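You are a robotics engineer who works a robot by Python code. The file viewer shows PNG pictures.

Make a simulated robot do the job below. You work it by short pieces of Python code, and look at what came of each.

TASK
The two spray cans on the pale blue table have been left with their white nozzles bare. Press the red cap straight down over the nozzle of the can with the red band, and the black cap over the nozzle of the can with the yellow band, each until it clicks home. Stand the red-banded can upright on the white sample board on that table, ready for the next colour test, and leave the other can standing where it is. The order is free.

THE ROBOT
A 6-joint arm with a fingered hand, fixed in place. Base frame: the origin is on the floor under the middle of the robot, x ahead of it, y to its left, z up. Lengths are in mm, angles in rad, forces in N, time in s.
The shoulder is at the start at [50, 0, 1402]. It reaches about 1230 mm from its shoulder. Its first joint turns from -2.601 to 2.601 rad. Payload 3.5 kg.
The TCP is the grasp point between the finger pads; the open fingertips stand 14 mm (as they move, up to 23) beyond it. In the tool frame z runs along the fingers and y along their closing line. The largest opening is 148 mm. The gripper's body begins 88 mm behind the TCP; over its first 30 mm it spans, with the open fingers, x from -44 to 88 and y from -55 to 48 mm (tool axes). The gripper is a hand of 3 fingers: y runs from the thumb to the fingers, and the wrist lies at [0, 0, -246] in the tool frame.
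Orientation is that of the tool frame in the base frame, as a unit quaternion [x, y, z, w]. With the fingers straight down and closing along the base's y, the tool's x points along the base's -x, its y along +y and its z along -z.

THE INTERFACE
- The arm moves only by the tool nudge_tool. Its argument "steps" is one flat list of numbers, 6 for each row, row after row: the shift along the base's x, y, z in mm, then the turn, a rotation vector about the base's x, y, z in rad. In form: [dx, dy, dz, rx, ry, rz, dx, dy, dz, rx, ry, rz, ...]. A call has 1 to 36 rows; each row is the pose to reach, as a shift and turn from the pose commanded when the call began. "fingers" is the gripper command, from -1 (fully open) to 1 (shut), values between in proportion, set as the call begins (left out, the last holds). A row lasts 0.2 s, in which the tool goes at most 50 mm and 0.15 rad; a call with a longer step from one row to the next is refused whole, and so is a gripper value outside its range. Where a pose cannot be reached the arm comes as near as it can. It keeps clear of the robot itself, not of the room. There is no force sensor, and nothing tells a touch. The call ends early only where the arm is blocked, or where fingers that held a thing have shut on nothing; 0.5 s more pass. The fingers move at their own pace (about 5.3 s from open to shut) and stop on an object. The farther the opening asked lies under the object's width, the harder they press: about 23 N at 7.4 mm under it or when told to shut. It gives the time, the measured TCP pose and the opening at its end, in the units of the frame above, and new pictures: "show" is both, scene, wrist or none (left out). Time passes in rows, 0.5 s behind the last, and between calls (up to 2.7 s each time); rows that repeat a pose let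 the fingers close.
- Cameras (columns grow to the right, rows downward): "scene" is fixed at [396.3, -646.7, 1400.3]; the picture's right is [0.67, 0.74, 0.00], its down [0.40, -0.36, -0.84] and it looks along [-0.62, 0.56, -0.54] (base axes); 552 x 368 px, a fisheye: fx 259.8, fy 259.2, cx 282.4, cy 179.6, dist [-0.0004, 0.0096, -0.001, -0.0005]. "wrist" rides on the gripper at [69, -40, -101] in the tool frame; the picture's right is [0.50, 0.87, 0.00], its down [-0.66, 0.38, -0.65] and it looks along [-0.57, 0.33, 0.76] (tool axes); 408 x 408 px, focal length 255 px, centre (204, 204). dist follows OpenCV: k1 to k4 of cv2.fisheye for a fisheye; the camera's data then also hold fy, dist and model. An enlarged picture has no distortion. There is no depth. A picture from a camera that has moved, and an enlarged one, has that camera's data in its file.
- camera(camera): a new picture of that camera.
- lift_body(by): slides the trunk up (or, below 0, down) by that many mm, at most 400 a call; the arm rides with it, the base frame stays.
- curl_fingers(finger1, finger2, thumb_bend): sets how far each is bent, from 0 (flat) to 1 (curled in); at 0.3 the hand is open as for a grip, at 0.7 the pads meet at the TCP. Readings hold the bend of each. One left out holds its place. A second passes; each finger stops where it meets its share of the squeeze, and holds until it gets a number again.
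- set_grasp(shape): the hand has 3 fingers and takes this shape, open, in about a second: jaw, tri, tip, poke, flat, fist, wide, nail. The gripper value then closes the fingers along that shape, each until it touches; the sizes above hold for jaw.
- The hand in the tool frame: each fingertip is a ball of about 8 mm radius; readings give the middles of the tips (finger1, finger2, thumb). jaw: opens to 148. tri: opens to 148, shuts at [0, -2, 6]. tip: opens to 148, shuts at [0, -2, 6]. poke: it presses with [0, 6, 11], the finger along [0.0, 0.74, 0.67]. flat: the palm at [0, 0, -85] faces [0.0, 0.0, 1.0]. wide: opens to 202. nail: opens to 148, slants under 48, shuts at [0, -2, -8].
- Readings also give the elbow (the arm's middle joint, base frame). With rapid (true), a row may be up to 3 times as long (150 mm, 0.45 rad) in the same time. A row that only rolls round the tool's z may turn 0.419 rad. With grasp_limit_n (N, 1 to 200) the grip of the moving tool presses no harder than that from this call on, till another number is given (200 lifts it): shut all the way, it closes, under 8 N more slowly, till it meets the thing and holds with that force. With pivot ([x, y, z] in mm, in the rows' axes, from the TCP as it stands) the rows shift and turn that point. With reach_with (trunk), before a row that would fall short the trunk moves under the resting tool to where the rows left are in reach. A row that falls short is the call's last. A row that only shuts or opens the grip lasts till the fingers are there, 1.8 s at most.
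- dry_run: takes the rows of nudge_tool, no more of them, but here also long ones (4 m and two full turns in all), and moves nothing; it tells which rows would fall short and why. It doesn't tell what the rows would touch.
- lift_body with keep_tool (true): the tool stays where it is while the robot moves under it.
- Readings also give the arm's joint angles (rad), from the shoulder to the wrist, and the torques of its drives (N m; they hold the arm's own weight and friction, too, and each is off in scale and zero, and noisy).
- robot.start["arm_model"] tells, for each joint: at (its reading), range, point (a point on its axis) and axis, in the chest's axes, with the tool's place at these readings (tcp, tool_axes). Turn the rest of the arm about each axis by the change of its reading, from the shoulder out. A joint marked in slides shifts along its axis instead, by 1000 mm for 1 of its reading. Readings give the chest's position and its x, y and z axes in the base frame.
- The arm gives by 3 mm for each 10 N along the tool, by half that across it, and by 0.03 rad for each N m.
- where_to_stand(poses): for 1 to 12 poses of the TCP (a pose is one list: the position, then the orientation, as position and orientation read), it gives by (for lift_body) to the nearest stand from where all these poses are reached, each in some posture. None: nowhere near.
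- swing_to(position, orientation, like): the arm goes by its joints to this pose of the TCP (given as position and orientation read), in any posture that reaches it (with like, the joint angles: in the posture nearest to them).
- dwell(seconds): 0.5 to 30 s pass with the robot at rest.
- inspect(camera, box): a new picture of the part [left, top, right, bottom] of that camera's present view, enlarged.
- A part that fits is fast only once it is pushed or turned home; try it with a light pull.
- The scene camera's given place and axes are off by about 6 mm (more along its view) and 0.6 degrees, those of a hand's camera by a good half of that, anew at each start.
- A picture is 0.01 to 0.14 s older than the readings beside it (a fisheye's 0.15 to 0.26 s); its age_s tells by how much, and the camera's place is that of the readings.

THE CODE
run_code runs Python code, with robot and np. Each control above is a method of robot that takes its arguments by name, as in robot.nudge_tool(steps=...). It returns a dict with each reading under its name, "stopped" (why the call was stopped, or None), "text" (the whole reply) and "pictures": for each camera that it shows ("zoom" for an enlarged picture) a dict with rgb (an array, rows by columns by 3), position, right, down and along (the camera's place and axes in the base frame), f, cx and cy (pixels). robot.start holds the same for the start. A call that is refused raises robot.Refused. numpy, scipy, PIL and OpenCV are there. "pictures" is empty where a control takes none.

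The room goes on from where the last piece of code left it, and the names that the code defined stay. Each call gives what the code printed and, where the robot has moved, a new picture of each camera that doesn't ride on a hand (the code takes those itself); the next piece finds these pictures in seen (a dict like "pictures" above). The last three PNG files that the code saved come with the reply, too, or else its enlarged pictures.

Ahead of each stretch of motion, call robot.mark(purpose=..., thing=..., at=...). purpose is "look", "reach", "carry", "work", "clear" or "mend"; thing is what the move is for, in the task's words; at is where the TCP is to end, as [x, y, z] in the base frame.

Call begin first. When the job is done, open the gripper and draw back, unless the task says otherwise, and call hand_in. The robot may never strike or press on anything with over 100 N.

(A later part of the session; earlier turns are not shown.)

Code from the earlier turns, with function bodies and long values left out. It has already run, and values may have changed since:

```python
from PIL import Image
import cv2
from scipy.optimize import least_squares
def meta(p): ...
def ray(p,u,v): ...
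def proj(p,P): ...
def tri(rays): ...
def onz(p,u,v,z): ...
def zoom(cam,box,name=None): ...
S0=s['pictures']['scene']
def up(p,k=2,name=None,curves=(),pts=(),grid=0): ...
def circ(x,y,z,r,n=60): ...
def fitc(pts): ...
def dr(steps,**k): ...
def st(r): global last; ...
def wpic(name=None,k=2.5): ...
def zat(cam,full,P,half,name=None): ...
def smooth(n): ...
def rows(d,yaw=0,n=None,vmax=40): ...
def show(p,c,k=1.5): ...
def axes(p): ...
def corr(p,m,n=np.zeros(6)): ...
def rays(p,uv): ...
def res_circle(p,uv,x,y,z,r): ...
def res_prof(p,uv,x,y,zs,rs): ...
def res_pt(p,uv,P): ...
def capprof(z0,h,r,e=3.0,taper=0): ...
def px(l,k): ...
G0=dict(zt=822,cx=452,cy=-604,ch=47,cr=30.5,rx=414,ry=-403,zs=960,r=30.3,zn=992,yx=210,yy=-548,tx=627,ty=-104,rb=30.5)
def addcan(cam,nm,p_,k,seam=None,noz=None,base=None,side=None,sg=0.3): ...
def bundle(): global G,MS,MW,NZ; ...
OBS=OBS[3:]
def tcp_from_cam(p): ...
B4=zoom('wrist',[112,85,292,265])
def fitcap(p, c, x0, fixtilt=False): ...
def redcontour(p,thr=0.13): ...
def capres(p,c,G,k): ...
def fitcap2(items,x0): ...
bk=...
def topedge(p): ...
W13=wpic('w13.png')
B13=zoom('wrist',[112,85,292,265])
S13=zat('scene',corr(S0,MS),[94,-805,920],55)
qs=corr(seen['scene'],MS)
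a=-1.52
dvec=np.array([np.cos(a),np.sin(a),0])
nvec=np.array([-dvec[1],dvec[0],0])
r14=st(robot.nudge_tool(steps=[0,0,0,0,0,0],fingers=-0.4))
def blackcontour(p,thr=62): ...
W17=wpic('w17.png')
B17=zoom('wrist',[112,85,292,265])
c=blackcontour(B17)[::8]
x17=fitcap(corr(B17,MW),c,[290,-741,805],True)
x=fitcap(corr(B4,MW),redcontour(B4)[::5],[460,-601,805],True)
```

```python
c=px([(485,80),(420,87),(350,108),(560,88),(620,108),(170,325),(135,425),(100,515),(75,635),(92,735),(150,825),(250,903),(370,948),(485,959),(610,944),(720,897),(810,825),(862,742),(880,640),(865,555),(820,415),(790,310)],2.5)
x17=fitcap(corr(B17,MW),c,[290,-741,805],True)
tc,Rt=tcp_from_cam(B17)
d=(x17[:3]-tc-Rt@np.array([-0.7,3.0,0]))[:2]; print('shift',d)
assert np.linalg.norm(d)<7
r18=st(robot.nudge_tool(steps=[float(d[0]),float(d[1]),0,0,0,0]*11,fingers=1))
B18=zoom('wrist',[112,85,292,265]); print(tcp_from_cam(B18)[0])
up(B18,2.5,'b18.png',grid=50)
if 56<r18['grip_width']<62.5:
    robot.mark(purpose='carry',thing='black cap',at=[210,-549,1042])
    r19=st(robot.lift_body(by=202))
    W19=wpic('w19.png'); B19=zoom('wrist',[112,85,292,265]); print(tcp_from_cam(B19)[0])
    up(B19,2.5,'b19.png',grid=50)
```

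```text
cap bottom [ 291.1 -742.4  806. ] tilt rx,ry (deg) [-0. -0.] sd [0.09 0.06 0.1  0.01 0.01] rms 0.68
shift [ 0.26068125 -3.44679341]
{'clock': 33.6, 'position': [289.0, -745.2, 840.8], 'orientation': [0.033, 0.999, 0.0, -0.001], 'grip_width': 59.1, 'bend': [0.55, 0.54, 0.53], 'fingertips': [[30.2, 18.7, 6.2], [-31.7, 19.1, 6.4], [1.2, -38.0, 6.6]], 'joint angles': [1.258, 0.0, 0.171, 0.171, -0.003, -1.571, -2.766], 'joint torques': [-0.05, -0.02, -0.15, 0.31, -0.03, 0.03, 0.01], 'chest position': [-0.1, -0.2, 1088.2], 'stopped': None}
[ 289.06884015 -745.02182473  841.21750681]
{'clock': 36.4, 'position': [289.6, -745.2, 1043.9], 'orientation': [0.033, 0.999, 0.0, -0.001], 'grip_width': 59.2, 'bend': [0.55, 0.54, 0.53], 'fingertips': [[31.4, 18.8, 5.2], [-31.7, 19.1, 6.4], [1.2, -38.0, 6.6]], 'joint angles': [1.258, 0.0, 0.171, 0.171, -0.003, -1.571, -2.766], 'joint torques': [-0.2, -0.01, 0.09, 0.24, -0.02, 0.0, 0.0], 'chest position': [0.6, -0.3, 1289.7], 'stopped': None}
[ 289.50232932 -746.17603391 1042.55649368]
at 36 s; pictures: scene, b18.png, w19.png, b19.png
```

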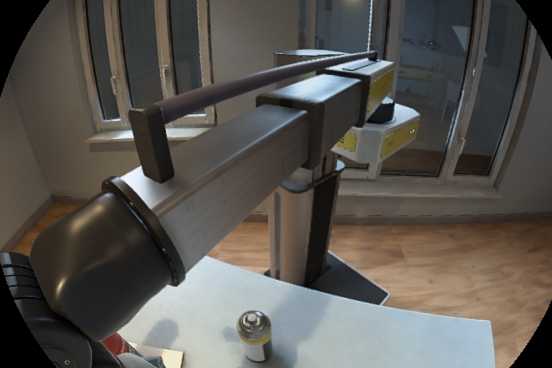

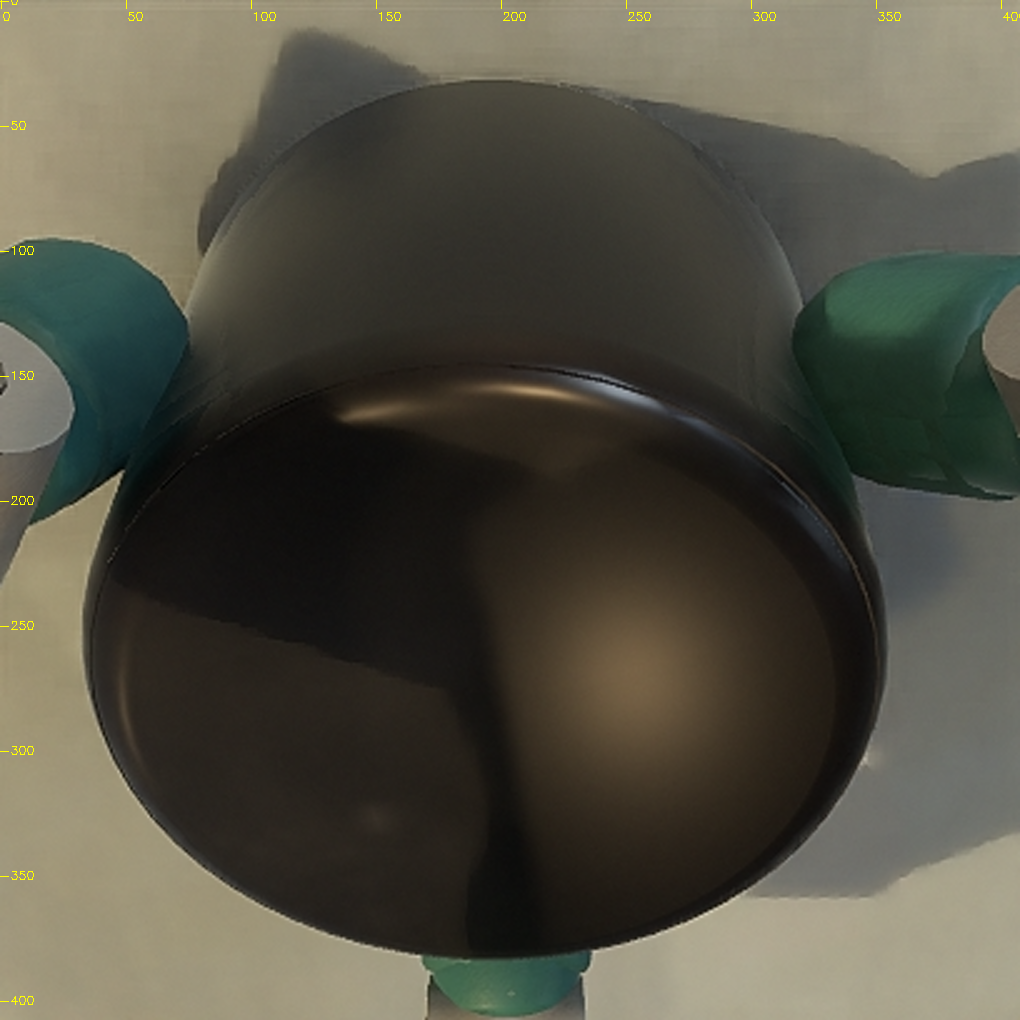

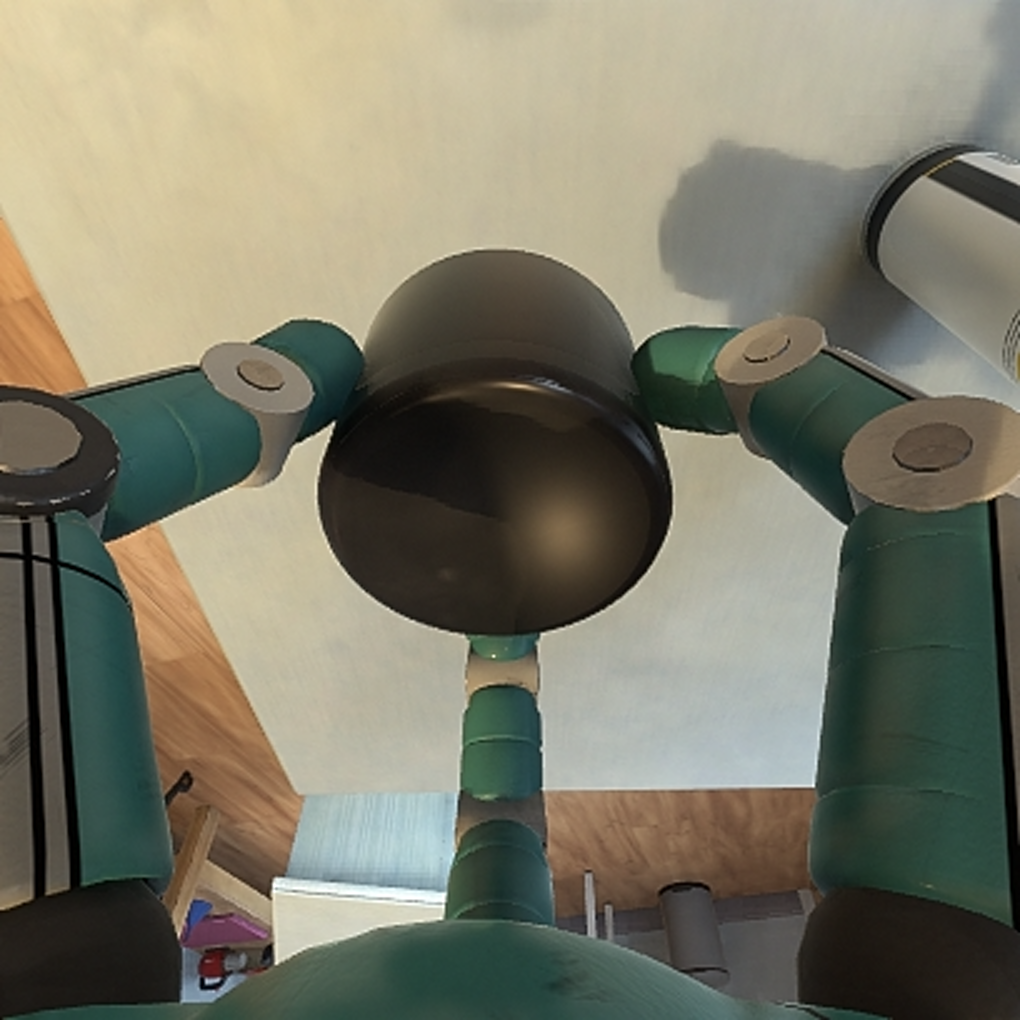

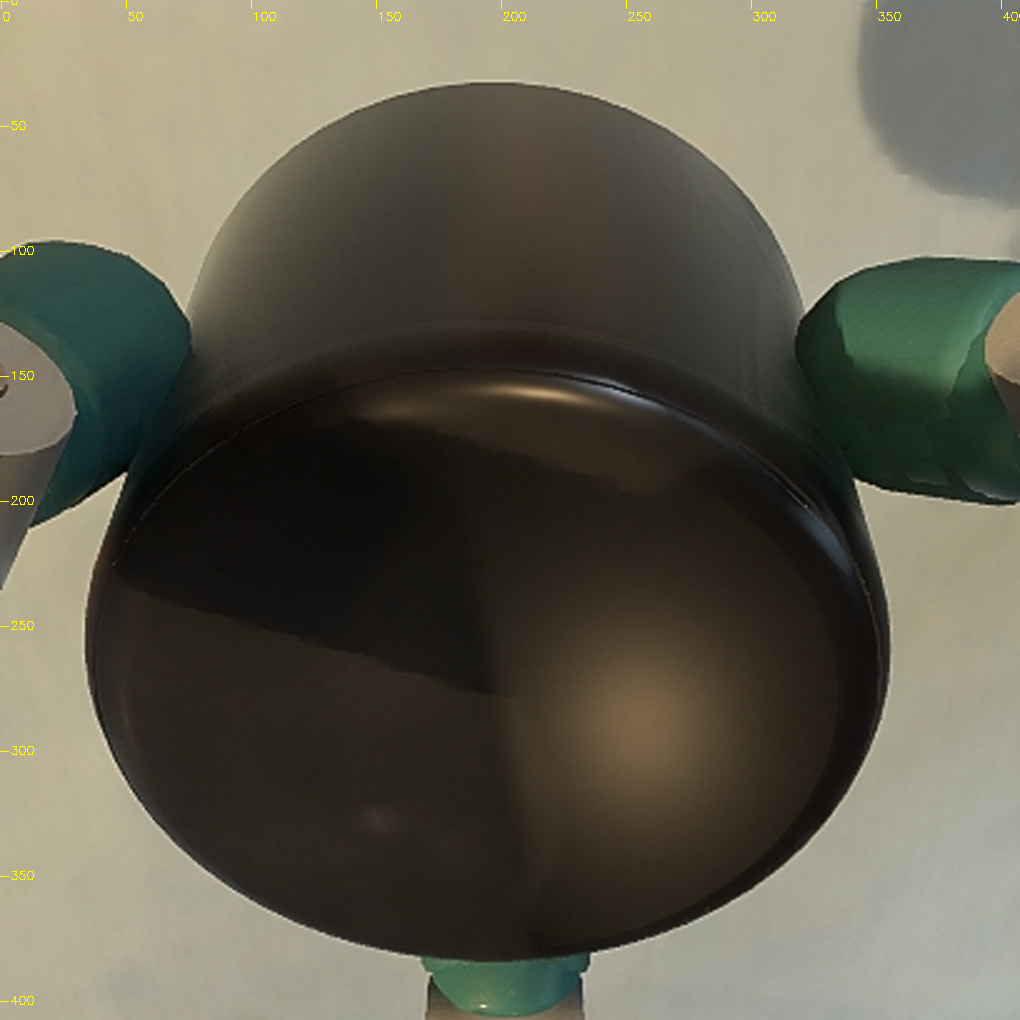

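```python
c19=px([(497,82),(420,91),(340,122),(270,175),(220,240),(580,93),(660,128),(730,188),(780,257),(105,535),(85,640),(103,738),(160,828),(260,905),(380,950),(497,961),(620,946),(730,899),(820,828),(872,744),(890,645),(875,555)],2.5)
x19=fitcap(corr(B19,MW),c19,[290,-744,1007]); print('rel',x19[:3]-tcp_from_cam(B19)[0])
qw=corr(W19,MW); b=px([(863,235),(872,200),(900,166),(935,146),(965,142),(868,260)],2.5)
yb=least_squares(lambda x:res_circle(qw,b,x[0],x[1],G['zt'],G['rb']),[211,-545]).x; print('yellow from wrist',yb,'bundle',G['yx'],G['yy'])
tg=0.6*np.array([G['yx'],G['yy']])+0.4*yb
assert np.linalg.norm(tg-[211,-545.4])<4
robot.mark(purpose='carry',thing='black cap',at=[209,-547,1043])
r20=st(robot.nudge_tool(steps=rows(tg-x19[:2])))
W20=wpic(); B20=zoom('wrist',[112,85,292,265]); A20=zoom('wrist',[132,20,272,160]); print(tcp_from_cam(W20)[0])
print('cap moved in hand?',np.abs(B20['rgb'][330:400].astype(float)-B19['rgb'][330:400]).mean())
up(W20,2.5,'w20.png')
up(A20,2.5,'a20.png',grid=50)
S20=zoom('scene',[212,280,300,368]); up(S20,2,'s20.png',grid=50);
```

```text
cap bottom [ 290.5 -745.6 1007.4] tilt rx,ry (deg) [ 0.4 -0.2] sd [0.12 0.13 0.11 0.45 0.6 ] rms 0.98
rel [  1.01764438   0.6025998  -35.18319414]
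yellow from wrist [ 210.90539486 -547.12763416] bundle 211.02329954689503 -545.419547179249
{'clock': 38.6, 'position': [210.3, -545.4, 1043.3], 'orientation': [0.033, 0.999, 0.0, -0.001], 'grip_width': 59.2, 'bend': [0.55, 0.54, 0.53], 'fingertips': [[31.4, 18.8, 5.2], [-31.7, 19.1, 6.4], [1.2, -38.0, 6.6]], 'joint angles': [1.285, 0.0, 0.065, 0.065, -0.003, -1.571, -2.791], 'joint torques': [-0.4, -0.02, -0.09, 0.08, -0.05, -0.1, 0.02], 'chest position': [0.6, -0.2, 1289.6], 'stopped': None}
[ 209.29616197 -545.69061961 1042.10493205]
cap moved in hand? 7.93313492063492
at 39 s; pictures: scene, w20.png, a20.png, s20.png
```

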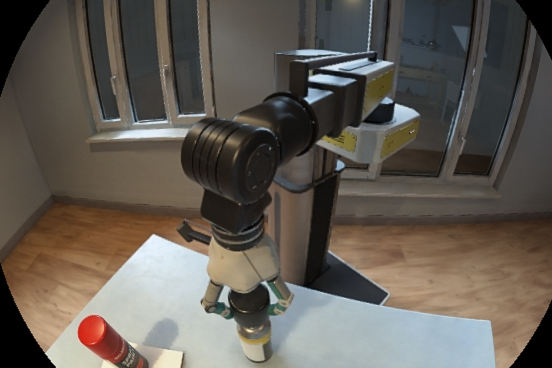

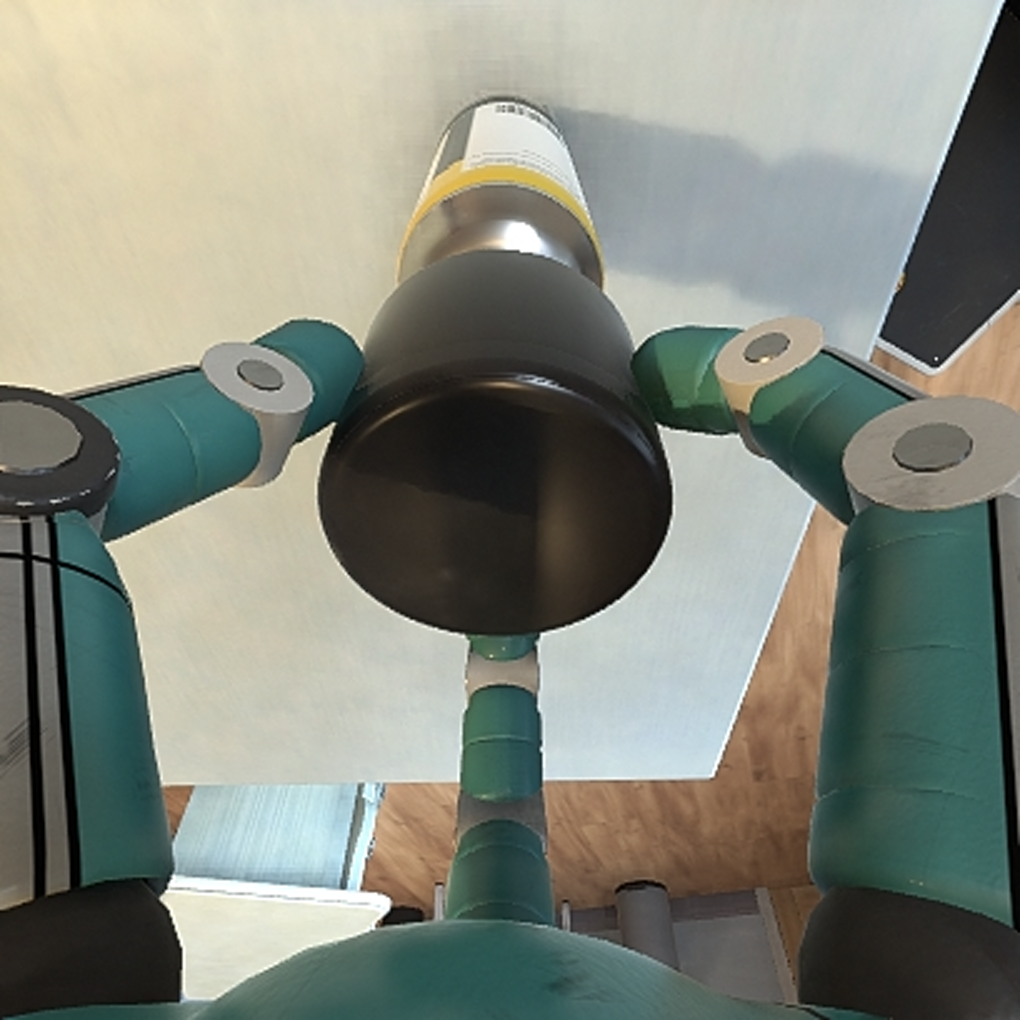

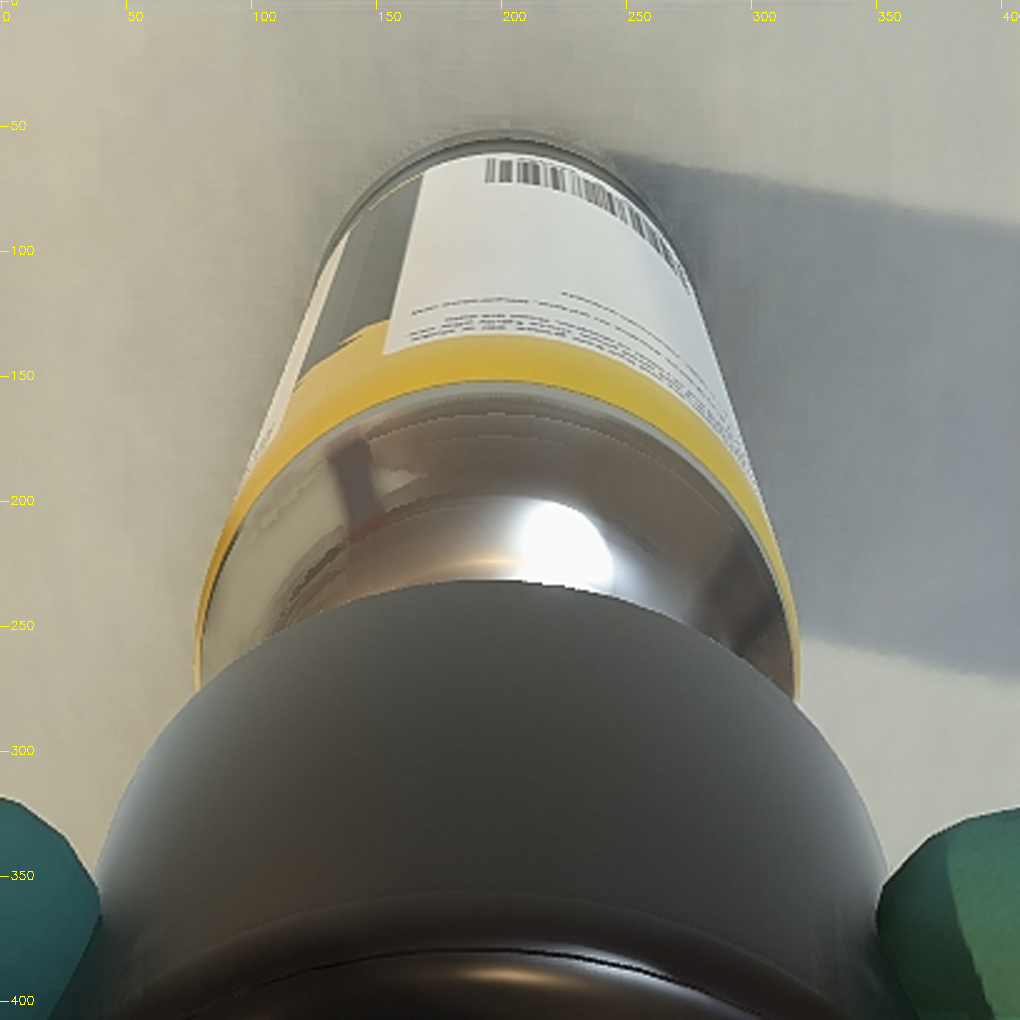

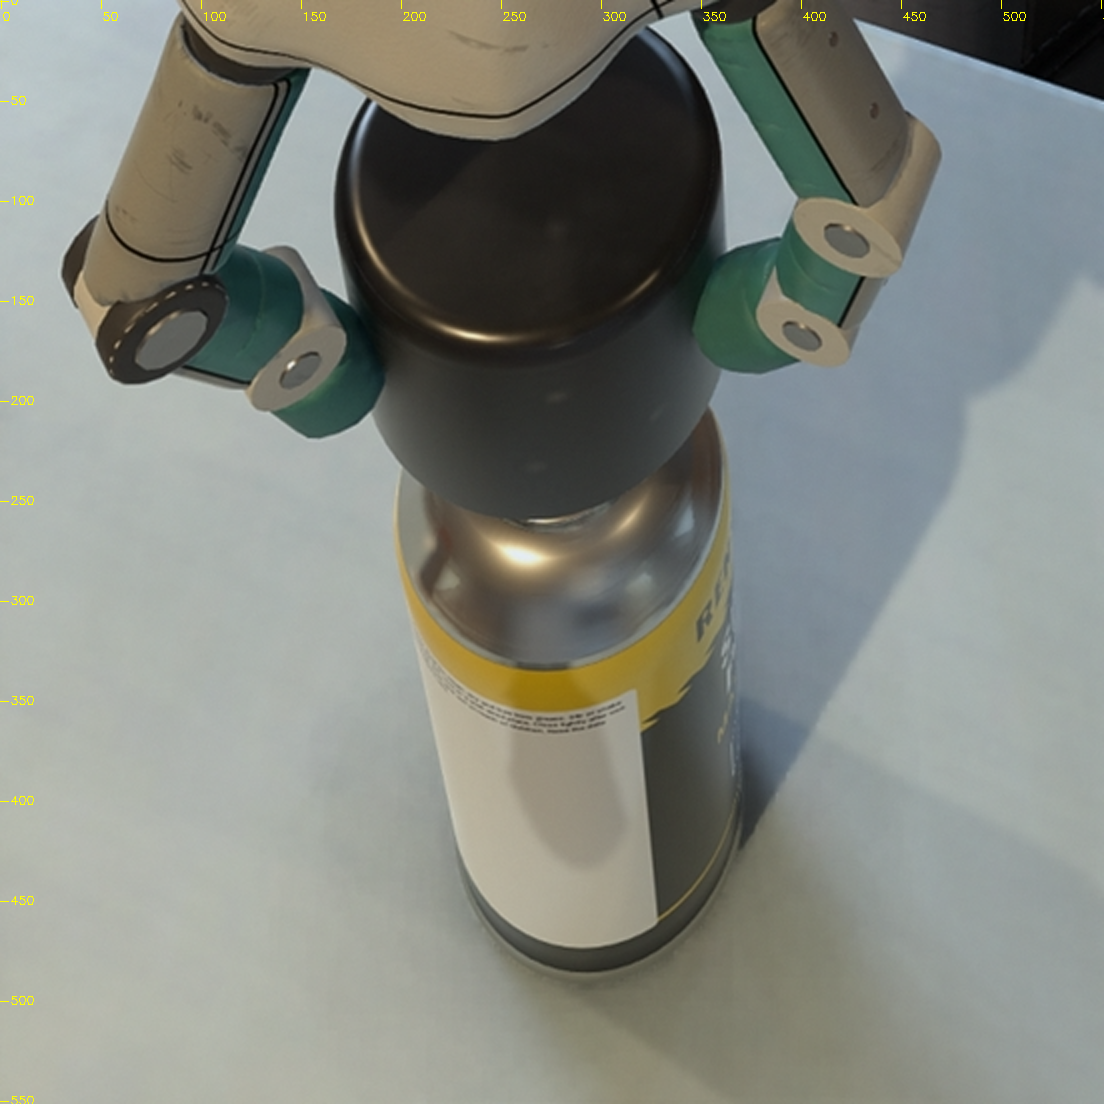

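```python
G0.update(jx=210.5,jy=-545,jz=1007,ja=0,jb=0)
OBS.append(('w','20',B20,lambda p,G:capres(p,c19,G,'j'),0.2))
cA20=px([(110,820),(145,750),(200,689),(270,637),(350,600),(420,584),(490,579),(570,586),(650,610),(730,650),(795,700),(845,770),(875,835)],2.5)
OBS.append(('w','20',A20,lambda p,G:capres(p,cA20,G,'j'),0.2))
cS20=px([(362,110),(341,160),(334,215),(345,285),(380,430),(402,466),(445,500),(500,518),(560,517),(620,496),(675,453),(708,405),(724,240),(722,160),(708,100),(680,55)],2)
OBS.append(('s','s',S20,lambda p,G:capres(p,cS20,G,'j'),0.25))
addcan('w','20',A20,'y',seam=px([(201,660),(212,590),(250,510),(315,440),(400,395),(500,380),(590,392),(670,432),(735,497),(778,580),(795,665)],2.5),side=px([(312,285),(277,380),(242,482),(207,578),(700,292),(735,405),(765,510),(791,603)],2.5),base=px([(340,218),(390,168),(450,137),(510,130),(570,141),(625,175),(670,228)],2.5),sg=.25)
addcan('s','s',S20,'y',seam=px([(399,540),(415,590),(450,635),(500,664),(550,671),(610,656),(665,618),(705,565),(722,515)],2),side=px([(412,635),(432,735),(454,840),(733,560),(738,680),(741,790)],2),sg=.3)
bundle()
print('can - cap',G['yx']-G['jx'],G['yy']-G['jy'],'gap',G['jz']-G['zs'])
```

```text
{'zt': (805.4, 2.5), 'cx': (461.3, 1.3), 'cy': (-600.7, 1.2), 'ch': (53.0, 0.3), 'cr': (32.4, 0.1), 'rx': (420.2, 1.4), 'ry': (-394.9, 1.4), 'zs': (953.2, 2.4), 'r': (31.9, 0.1), 'zn': (984.2, 2.5), 'yx': (210.5, 1.3), 'yy': (-545.3, 1.4), 'tx': (644.7, 2.8), 'ty': (-77.5, 2.9), 'rb': (32.0, 0.2), 'tp': (0.2, 0.1), 'e': (6.2, 0.4), 'hx': (421.5, 1.4), 'hy': (-396.2, 1.4), 'hz': (992.7, 2.4), 'ha': (-0.7, 0.3), 'hb': (1.4, 0.5), 'ix': (420.1, 1.4), 'iy': (-394.2, 1.4), 'iz': (964.2, 2.4), 'ia': (-0.3, 0.3), 'ib': (1.7, 0.5), 'jx': (210.5, 1.3), 'jy': (-545.0, 1.4), 'jz': (1007.7, 2.4), 'ja': (0.3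, 0.3), 'jb': (0.6, 0.6)}
MW [ 2.492   1.8637  2.3571 -0.002   0.0044 -0.0023] [1.3 1.7 2.1 1.3 2.  2.2] MS [-1.7557  2.3549 -5.0734  0.0034  0.0065 -0.0072] rms 0.9200743280489542
{'0': array([ 0.2336, -0.2411,  0.3051, -0.0011, -0.0008,  0.0007]), '1': array([-0.8453,  0.4945,  0.6795, -0.0006,  0.0032, -0.0004]), '2': array([-0.1832,  0.6026,  0.5823,  0.0001,  0.0015,  0.0007]), '20': array([ 0.1964,  0.0901,  0.3721,  0.0003, -0.0025,  0.    ]), '3': array([-0.0473,  0.3697, -0.081 ,  0.0001,  0.0001,  0.0002]), '6': array([-0.0412, -0.8325, -1.7808,  0.0006, -0.0012, -0.0004]), '8': array([ 0.5709, -0.4622, -0.7909,  0.0008, -0.0009, -0.0002])}
can - cap 0.004434380777780689 -0.34246958448886744 gap 54.510130153122645
at 39 s; pictures: none, as the robot has not moved
```

```python
robot.mark(purpose='carry',thing='black cap',at=[210,-545,999])
r21=st(robot.lift_body(by=-44))
A21=zoom('wrist',[130,40,270,180]); B21=zoom('wrist',[112,85,292,265]); print(tcp_from_cam(A21)[0])
up(A21,2.5,'a21.png',grid=50)
S21=zoom('scene',[218,296,290,368]); up(corr(S21,MS),2,'s21.png',grid=50,curves=[circ(G['yx'],G['yy'],G['jz']-44,G['cr'])]);
```

```text
{'clock': 39.7, 'position': [210.9, -545.6, 1000.3], 'orientation': [0.033, 0.999, 0.0, -0.001], 'grip_width': 59.2, 'bend': [0.55, 0.54, 0.53], 'fingertips': [[31.4, 18.8, 5.2], [-31.7, 19.1, 6.4], [1.2, -38.0, 6.6]], 'joint angles': [1.285, 0.0, 0.065, 0.065, -0.003, -1.571, -2.791], 'joint torques': [-0.32, -0.04, 0.01, 0.1, -0.03, 0.06, 0.0], 'chest position': [-0.5, -1.0, 1246.7], 'stopped': None}
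[ 210.67035595 -546.27998547  999.9797729 ]
at 40 s; pictures: scene, a21.png, s21.png
```

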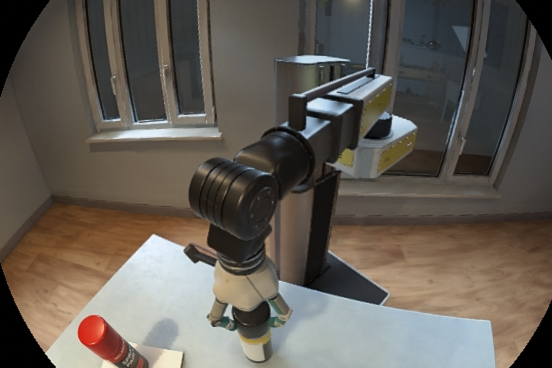

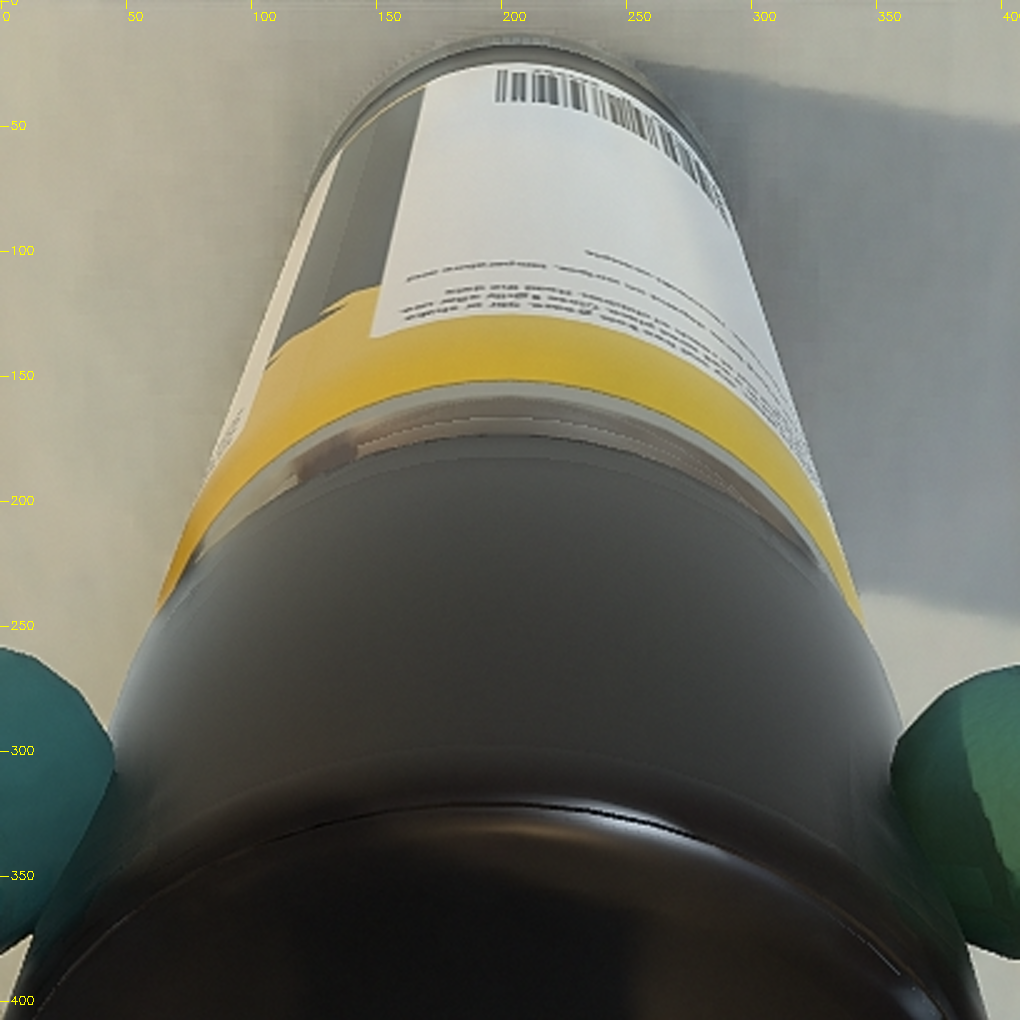

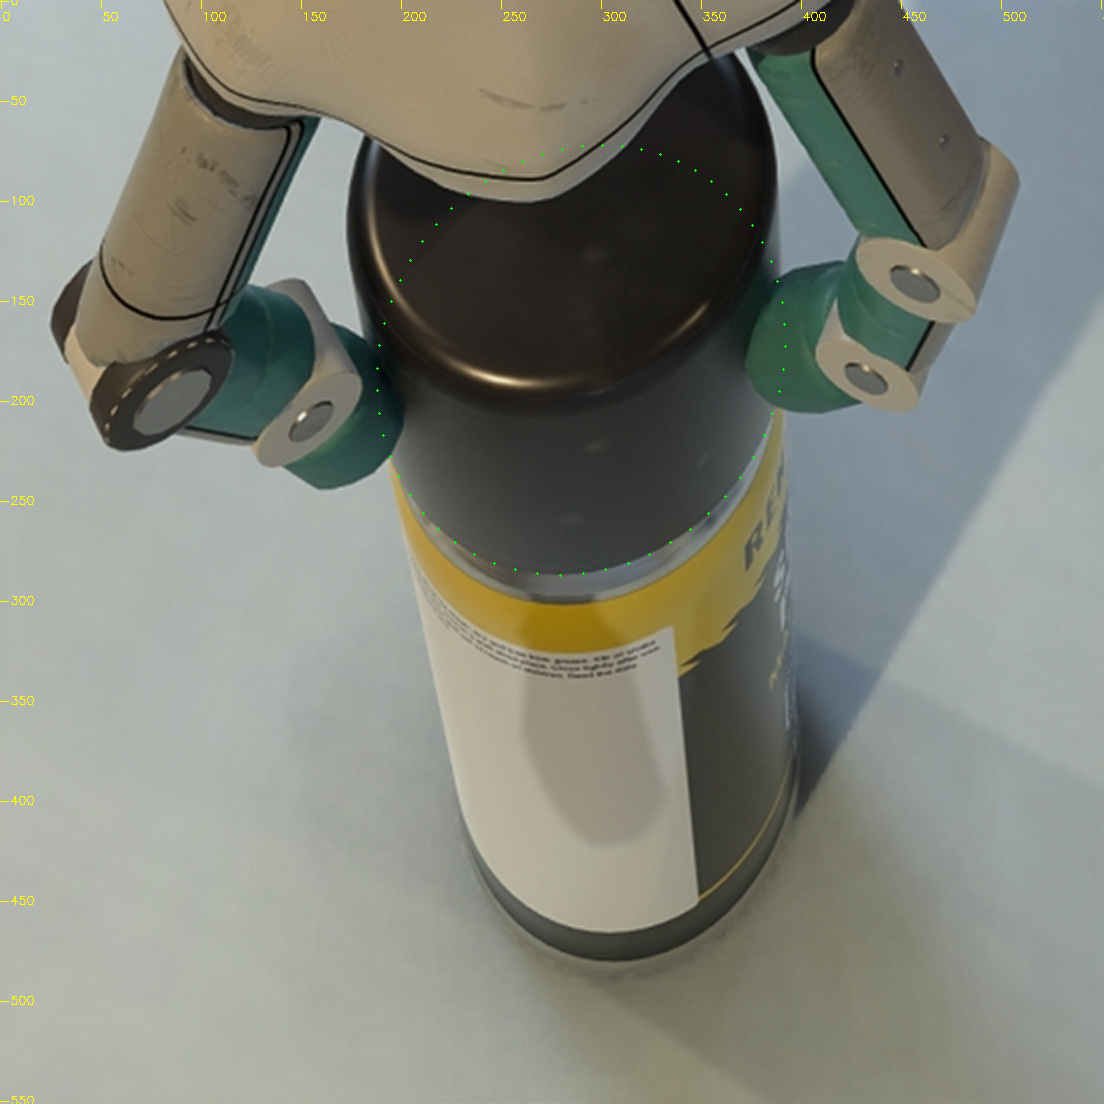

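```python
robot.mark(purpose='work',thing='black cap',at=[210,-545,979])
r22=st(robot.lift_body(by=-21))
A22=zoom('wrist',[130,40,270,180]); B22=zoom('wrist',[112,85,292,265]); print(tcp_from_cam(A22)[0])
up(A22,2.5,'a22.png',grid=50)
S22=zoom('scene',[218,296,290,368]); up(corr(S22,MS),2,'s22.png',grid=50,curves=[circ(G['yx'],G['yy'],G['zs']-.8,G['cr'])]);
```

```text
{'clock': 41.7, 'position': [208.4, -546.1, 982.0], 'orientation': [0.034, 0.999, 0.0, -0.001], 'grip_width': 63.0, 'bend': [0.56, 0.55, 0.52], 'fingertips': [[30.5, 16.7, 2.7], [-32.1, 18.4, 4.2], [0.3, -39.2, 5.2]], 'joint angles': [1.286, 0.0, 0.065, 0.065, -0.003, -1.573, -2.789], 'joint torques': [0.11, -0.03, -0.3, 0.26, 0.17, 0.43, -0.15], 'chest position': [-1.0, 1.2, 1226.4], 'stopped': 'the arm was blocked; the commanded pose is now the measured one'}
[ 209.42209981 -545.68030079  980.4660969 ]
at 42 s; pictures: scene, a22.png, s22.png
```

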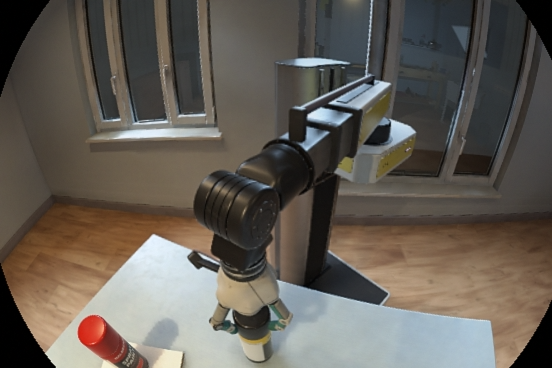

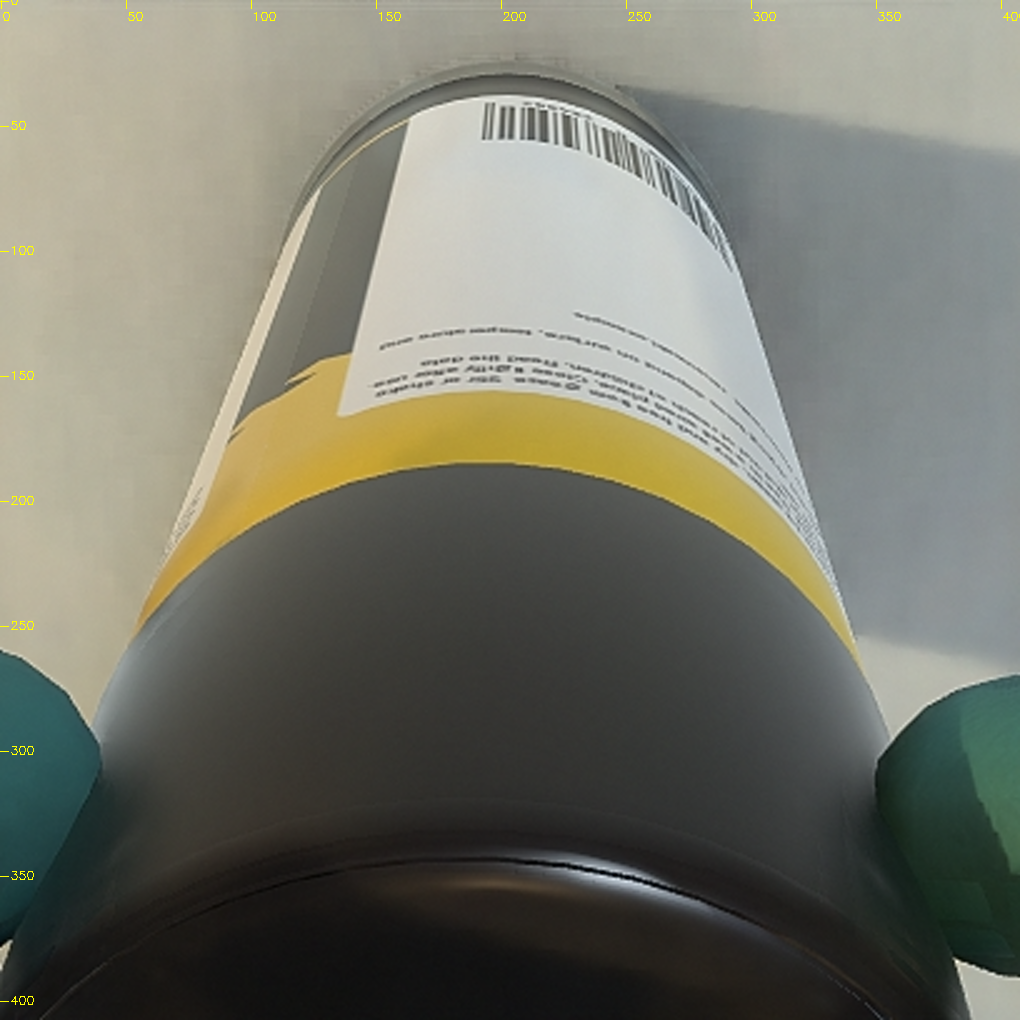

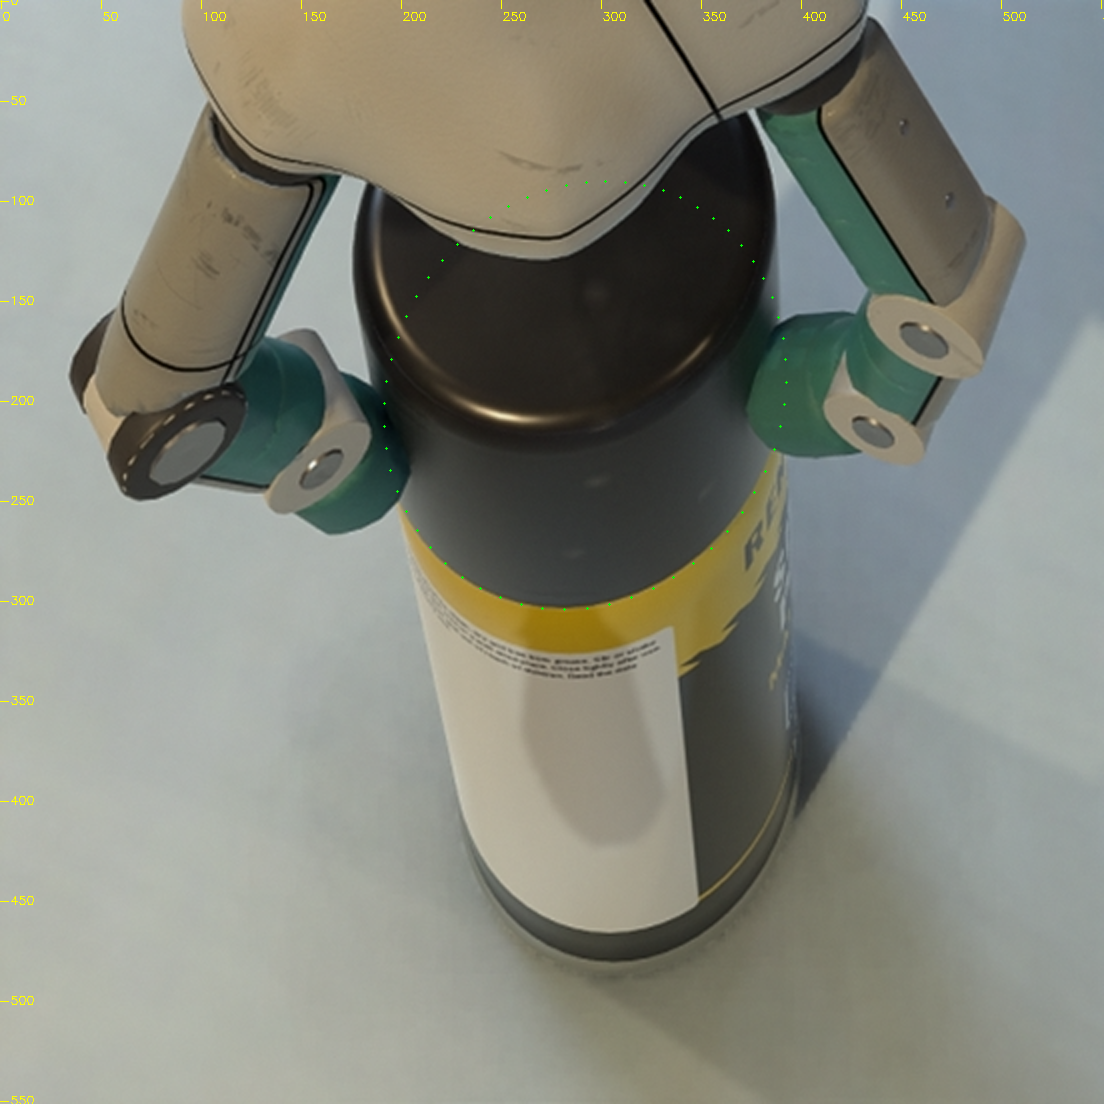

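```python
robot.mark(purpose='work',thing='black cap',at=[210,-545,989])
r23=st(robot.lift_body(by=8))
A23=zoom('wrist',[130,40,270,180]); print(tcp_from_cam(A23)[0])
up(A23,2.5,'a23.png',grid=50)
S23=zoom('scene',[218,296,290,368]); up(corr(S23,MS),2,'s23.png',grid=50,curves=[circ(G['yx'],G['yy'],G['zs']-.8,G['cr'])]);
def shift(a,b,box):
    l,t,r,bm=box; A=cv2.cvtColor(a['rgb'],cv2.COLOR_RGB2GRAY).astype(np.float32); B=cv2.cvtColor(b['rgb'],cv2.COLOR_RGB2GRAY).astype(np.float32)
    k=4; A=cv2.resize(A,None,fx=k,fy=k,interpolation=cv2.INTER_CUBIC); B=cv2.resize(B,None,fx=k,fy=k,interpolation=cv2.INTER_CUBIC)
    m=cv2.matchTemplate(B[(t-15)*k:(bm+15)*k,(l-15)*k:(r+15)*k],A[t*k:bm*k,l*k:r*k],cv2.TM_CCOEFF_NORMED); _,v,_,loc=cv2.minMaxLoc(m); return np.array(loc)/k-15,round(v,2)
print('label',shift(S22,S23,(300,310,370,350)),'cap top',shift(S22,S23,(215,170,350,225)),'foot',shift(S22,S23,(270,430,375,480)))
print('px per mm up',proj(corr(S23,MS),[238,-560,941])-proj(corr(S23,MS),[238,-560,940]))
```

```text
{'clock': 42.5, 'position': [209.7, -545.2, 985.6], 'orientation': [0.033, 0.999, 0.0, -0.001], 'grip_width': 62.2, 'bend': [0.56, 0.54, 0.52], 'fingertips': [[30.3, 17.3, 3.9], [-31.9, 18.9, 4.4], [0.3, -39.2, 5.2]], 'joint angles': [1.285, 0.0, 0.065, 0.065, -0.003, -1.573, -2.791], 'joint torques': [0.33, -0.03, -0.28, -0.06, -0.05, 0.09, -0.06], 'chest position': [-1.3, -0.8, 1232.4], 'stopped': None}
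[ 210.43727359 -546.41455866  986.78114804]
label (array([-2.,  4.]), 0.99) cap top (array([ 0.  , -0.25]), 0.99) foot (array([-6.5 , 10.25]), 0.99)
px per mm up [[-0.16233475 -1.45814363]]
at 43 s; pictures: scene, a23.png, s23.png
```

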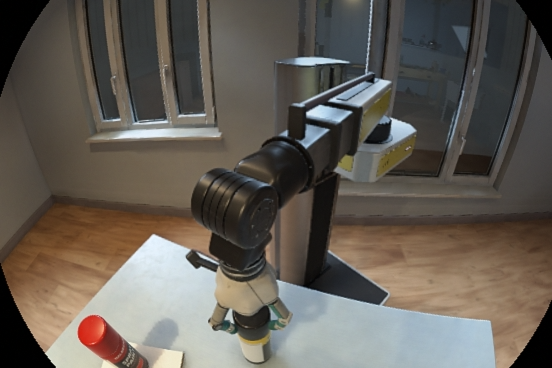

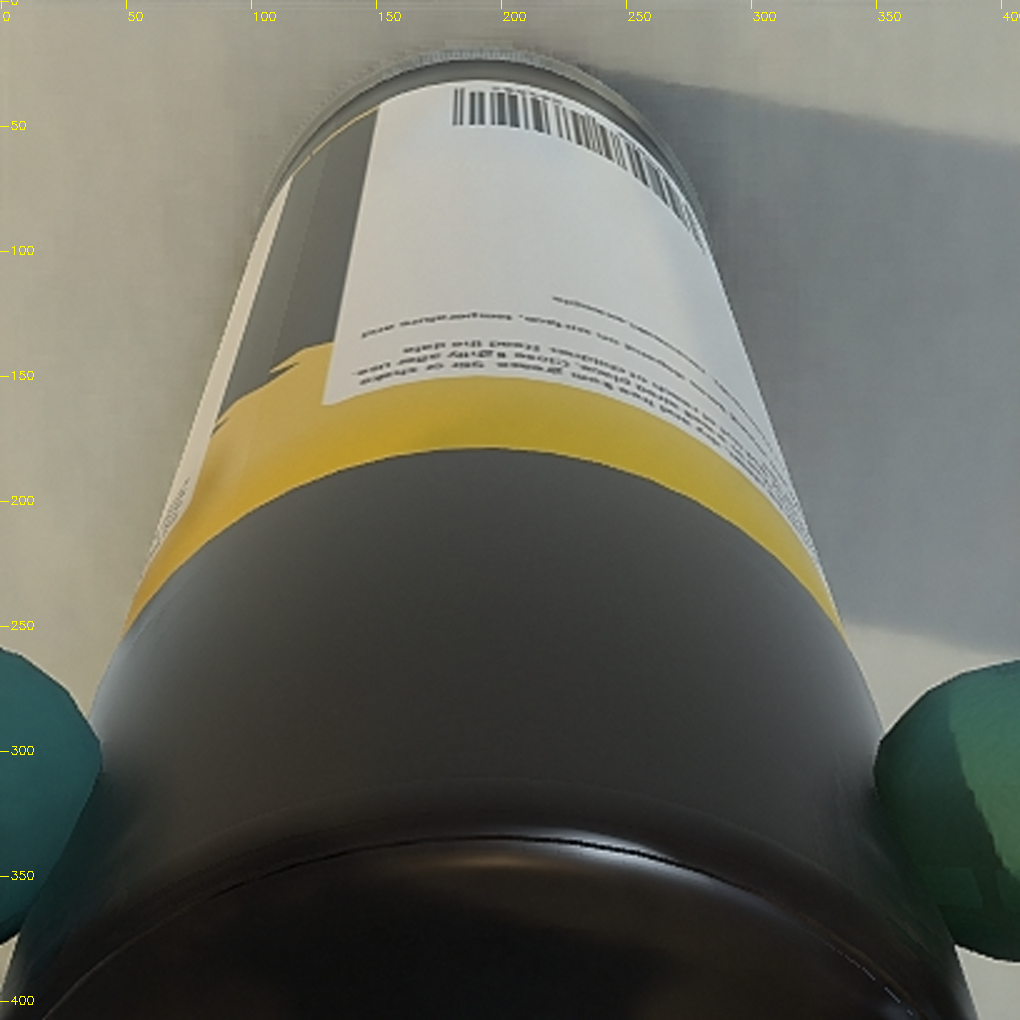

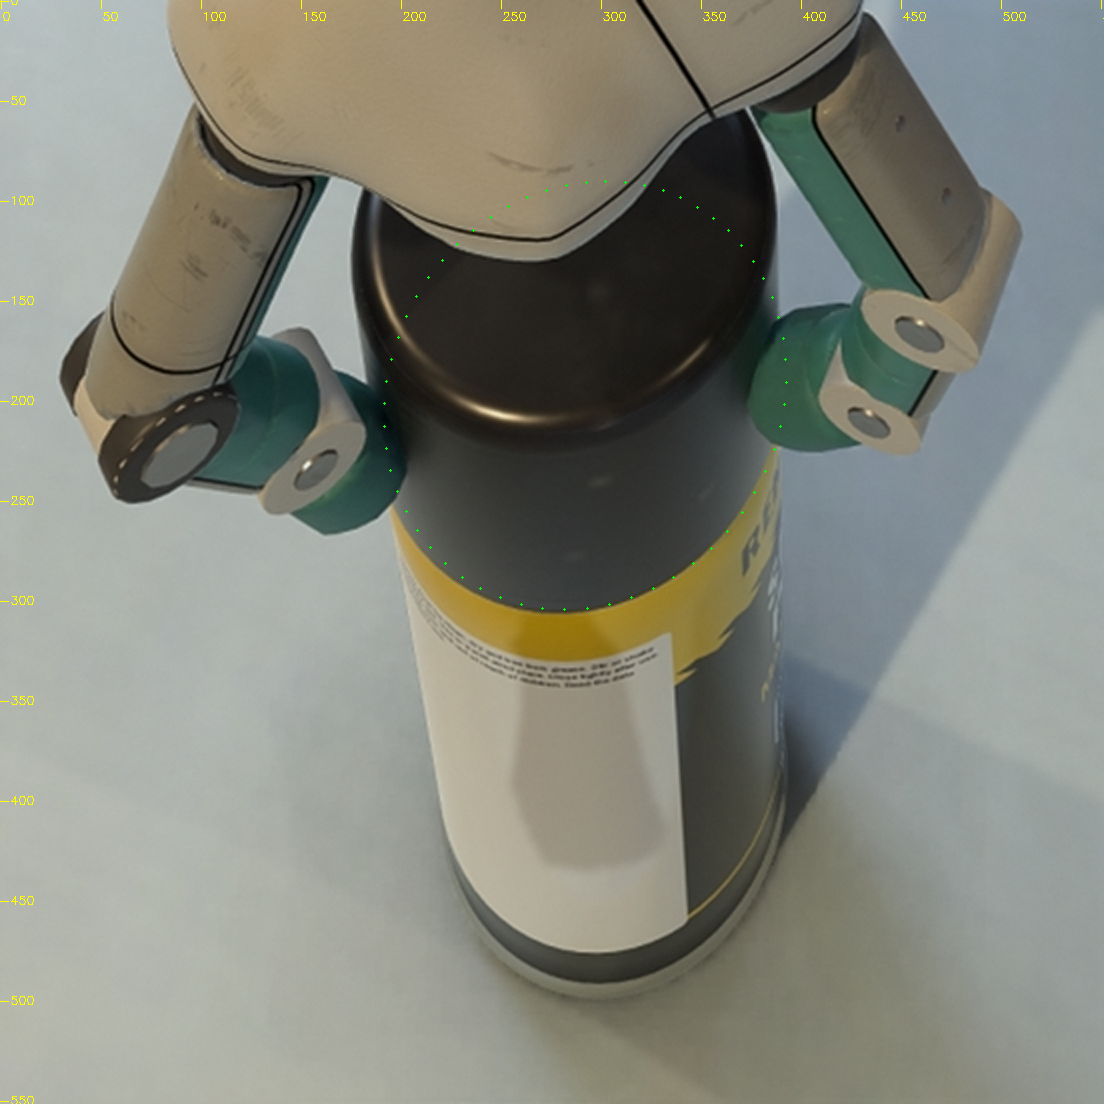

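```python
robot.mark(purpose='carry',thing='yellow-banded can',at=[210,-546,982])
r24=st(robot.lift_body(by=-5))
S24=zoom('scene',[218,296,290,368]); A24=zoom('wrist',[130,40,270,180]); print(tcp_from_cam(A24)[0])
print('label',shift(S22,S24,(300,310,370,350)),'cap top',shift(S22,S24,(215,170,350,225)),'foot',shift(S22,S24,(270,430,375,480)))
z24=(tcp_from_cam(A24)[0][2]+r24['position'][2])/2
if z24<984:
    robot.mark(purpose='clear',thing='black cap',at=[210,-546,1112])
    r25=st(robot.nudge_tool(steps=[0,0,0,0,0,0],fingers=-1))
    if r25['grip_width']>90:
        r26=st(robot.lift_body(by=130))
W26=wpic('w26.png')
S26=zoom('scene',[218,296,290,368]); up(S26,2,'s26.png')
print('label',shift(S22,S26,(300,310,370,350)),'foot',shift(S22,S26,(270,430,375,480)))
S27=zat('scene',corr(S0,MS),[94,-805,900],62); up(S27,2,'s27.png');
```

```text
{'clock': 43.4, 'position': [210.2, -548.6, 982.1], 'orientation': [0.031, 1.0, -0.003, -0.001], 'grip_width': 62.5, 'bend': [0.56, 0.55, 0.52], 'fingertips': [[30.4, 16.8, 4.1], [-32.4, 18.2, 3.9], [0.3, -39.2, 5.2]], 'joint angles': [1.285, 0.0, 0.065, 0.065, -0.003, -1.567, -2.793], 'joint torques': [0.13, -0.04, -4.11, -3.91, 0.21, -1.43, -0.01], 'chest position': [0.5, 1.3, 1227.3], 'stopped': None}
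[ 208.90124798 -546.91525058  982.67088688]
label (array([-5. ,  8.5]), 1.0) cap top (array([-3.5,  5. ]), 0.99) foot (array([-8.5 , 13.75]), 0.99)
{'clock': 45.7, 'position': [209.4, -546.5, 982.7], 'orientation': [0.032, 0.999, 0.0, -0.002], 'grip_width': 147.2, 'bend': [0.3, 0.3, 0.31], 'fingertips': [[70.7, 40.8, 5.5], [-71.4, 41.2, 5.4], [-0.3, -80.6, 5.5]], 'joint angles': [1.285, 0.0, 0.065, 0.065, -0.003, -1.571, -2.791], 'joint torques': [-0.13, -0.04, -0.25, -0.15, -0.04, 0.03, 0.0], 'chest position': [-0.0, 0.4, 1227.3], 'stopped': None}
{'clock': 47.5, 'position': [209.1, -546.0, 1113.3], 'orientation': [0.032, 0.999, 0.0, -0.002], 'grip_width': 147.1, 'bend': [0.3, 0.3, 0.31], 'fingertips': [[70.7, 40.8, 5.5], [-71.4, 41.2, 5.4], [-0.3, -80.6, 5.5]], 'joint angles': [1.285, 0.0, 0.065, 0.065, -0.003, -1.571, -2.793], 'joint torques': [0.32, -0.04, 0.06, 0.13, -0.02, 0.04, 0.0], 'chest position': [-0.6, -0.0, 1357.9], 'stopped': None}
label (array([-9.25, 15.  ]), 0.97) foot (array([-9., 15.]), 0.99)
at 48 s; pictures: scene, w26.png, s26.png, s27.png
```

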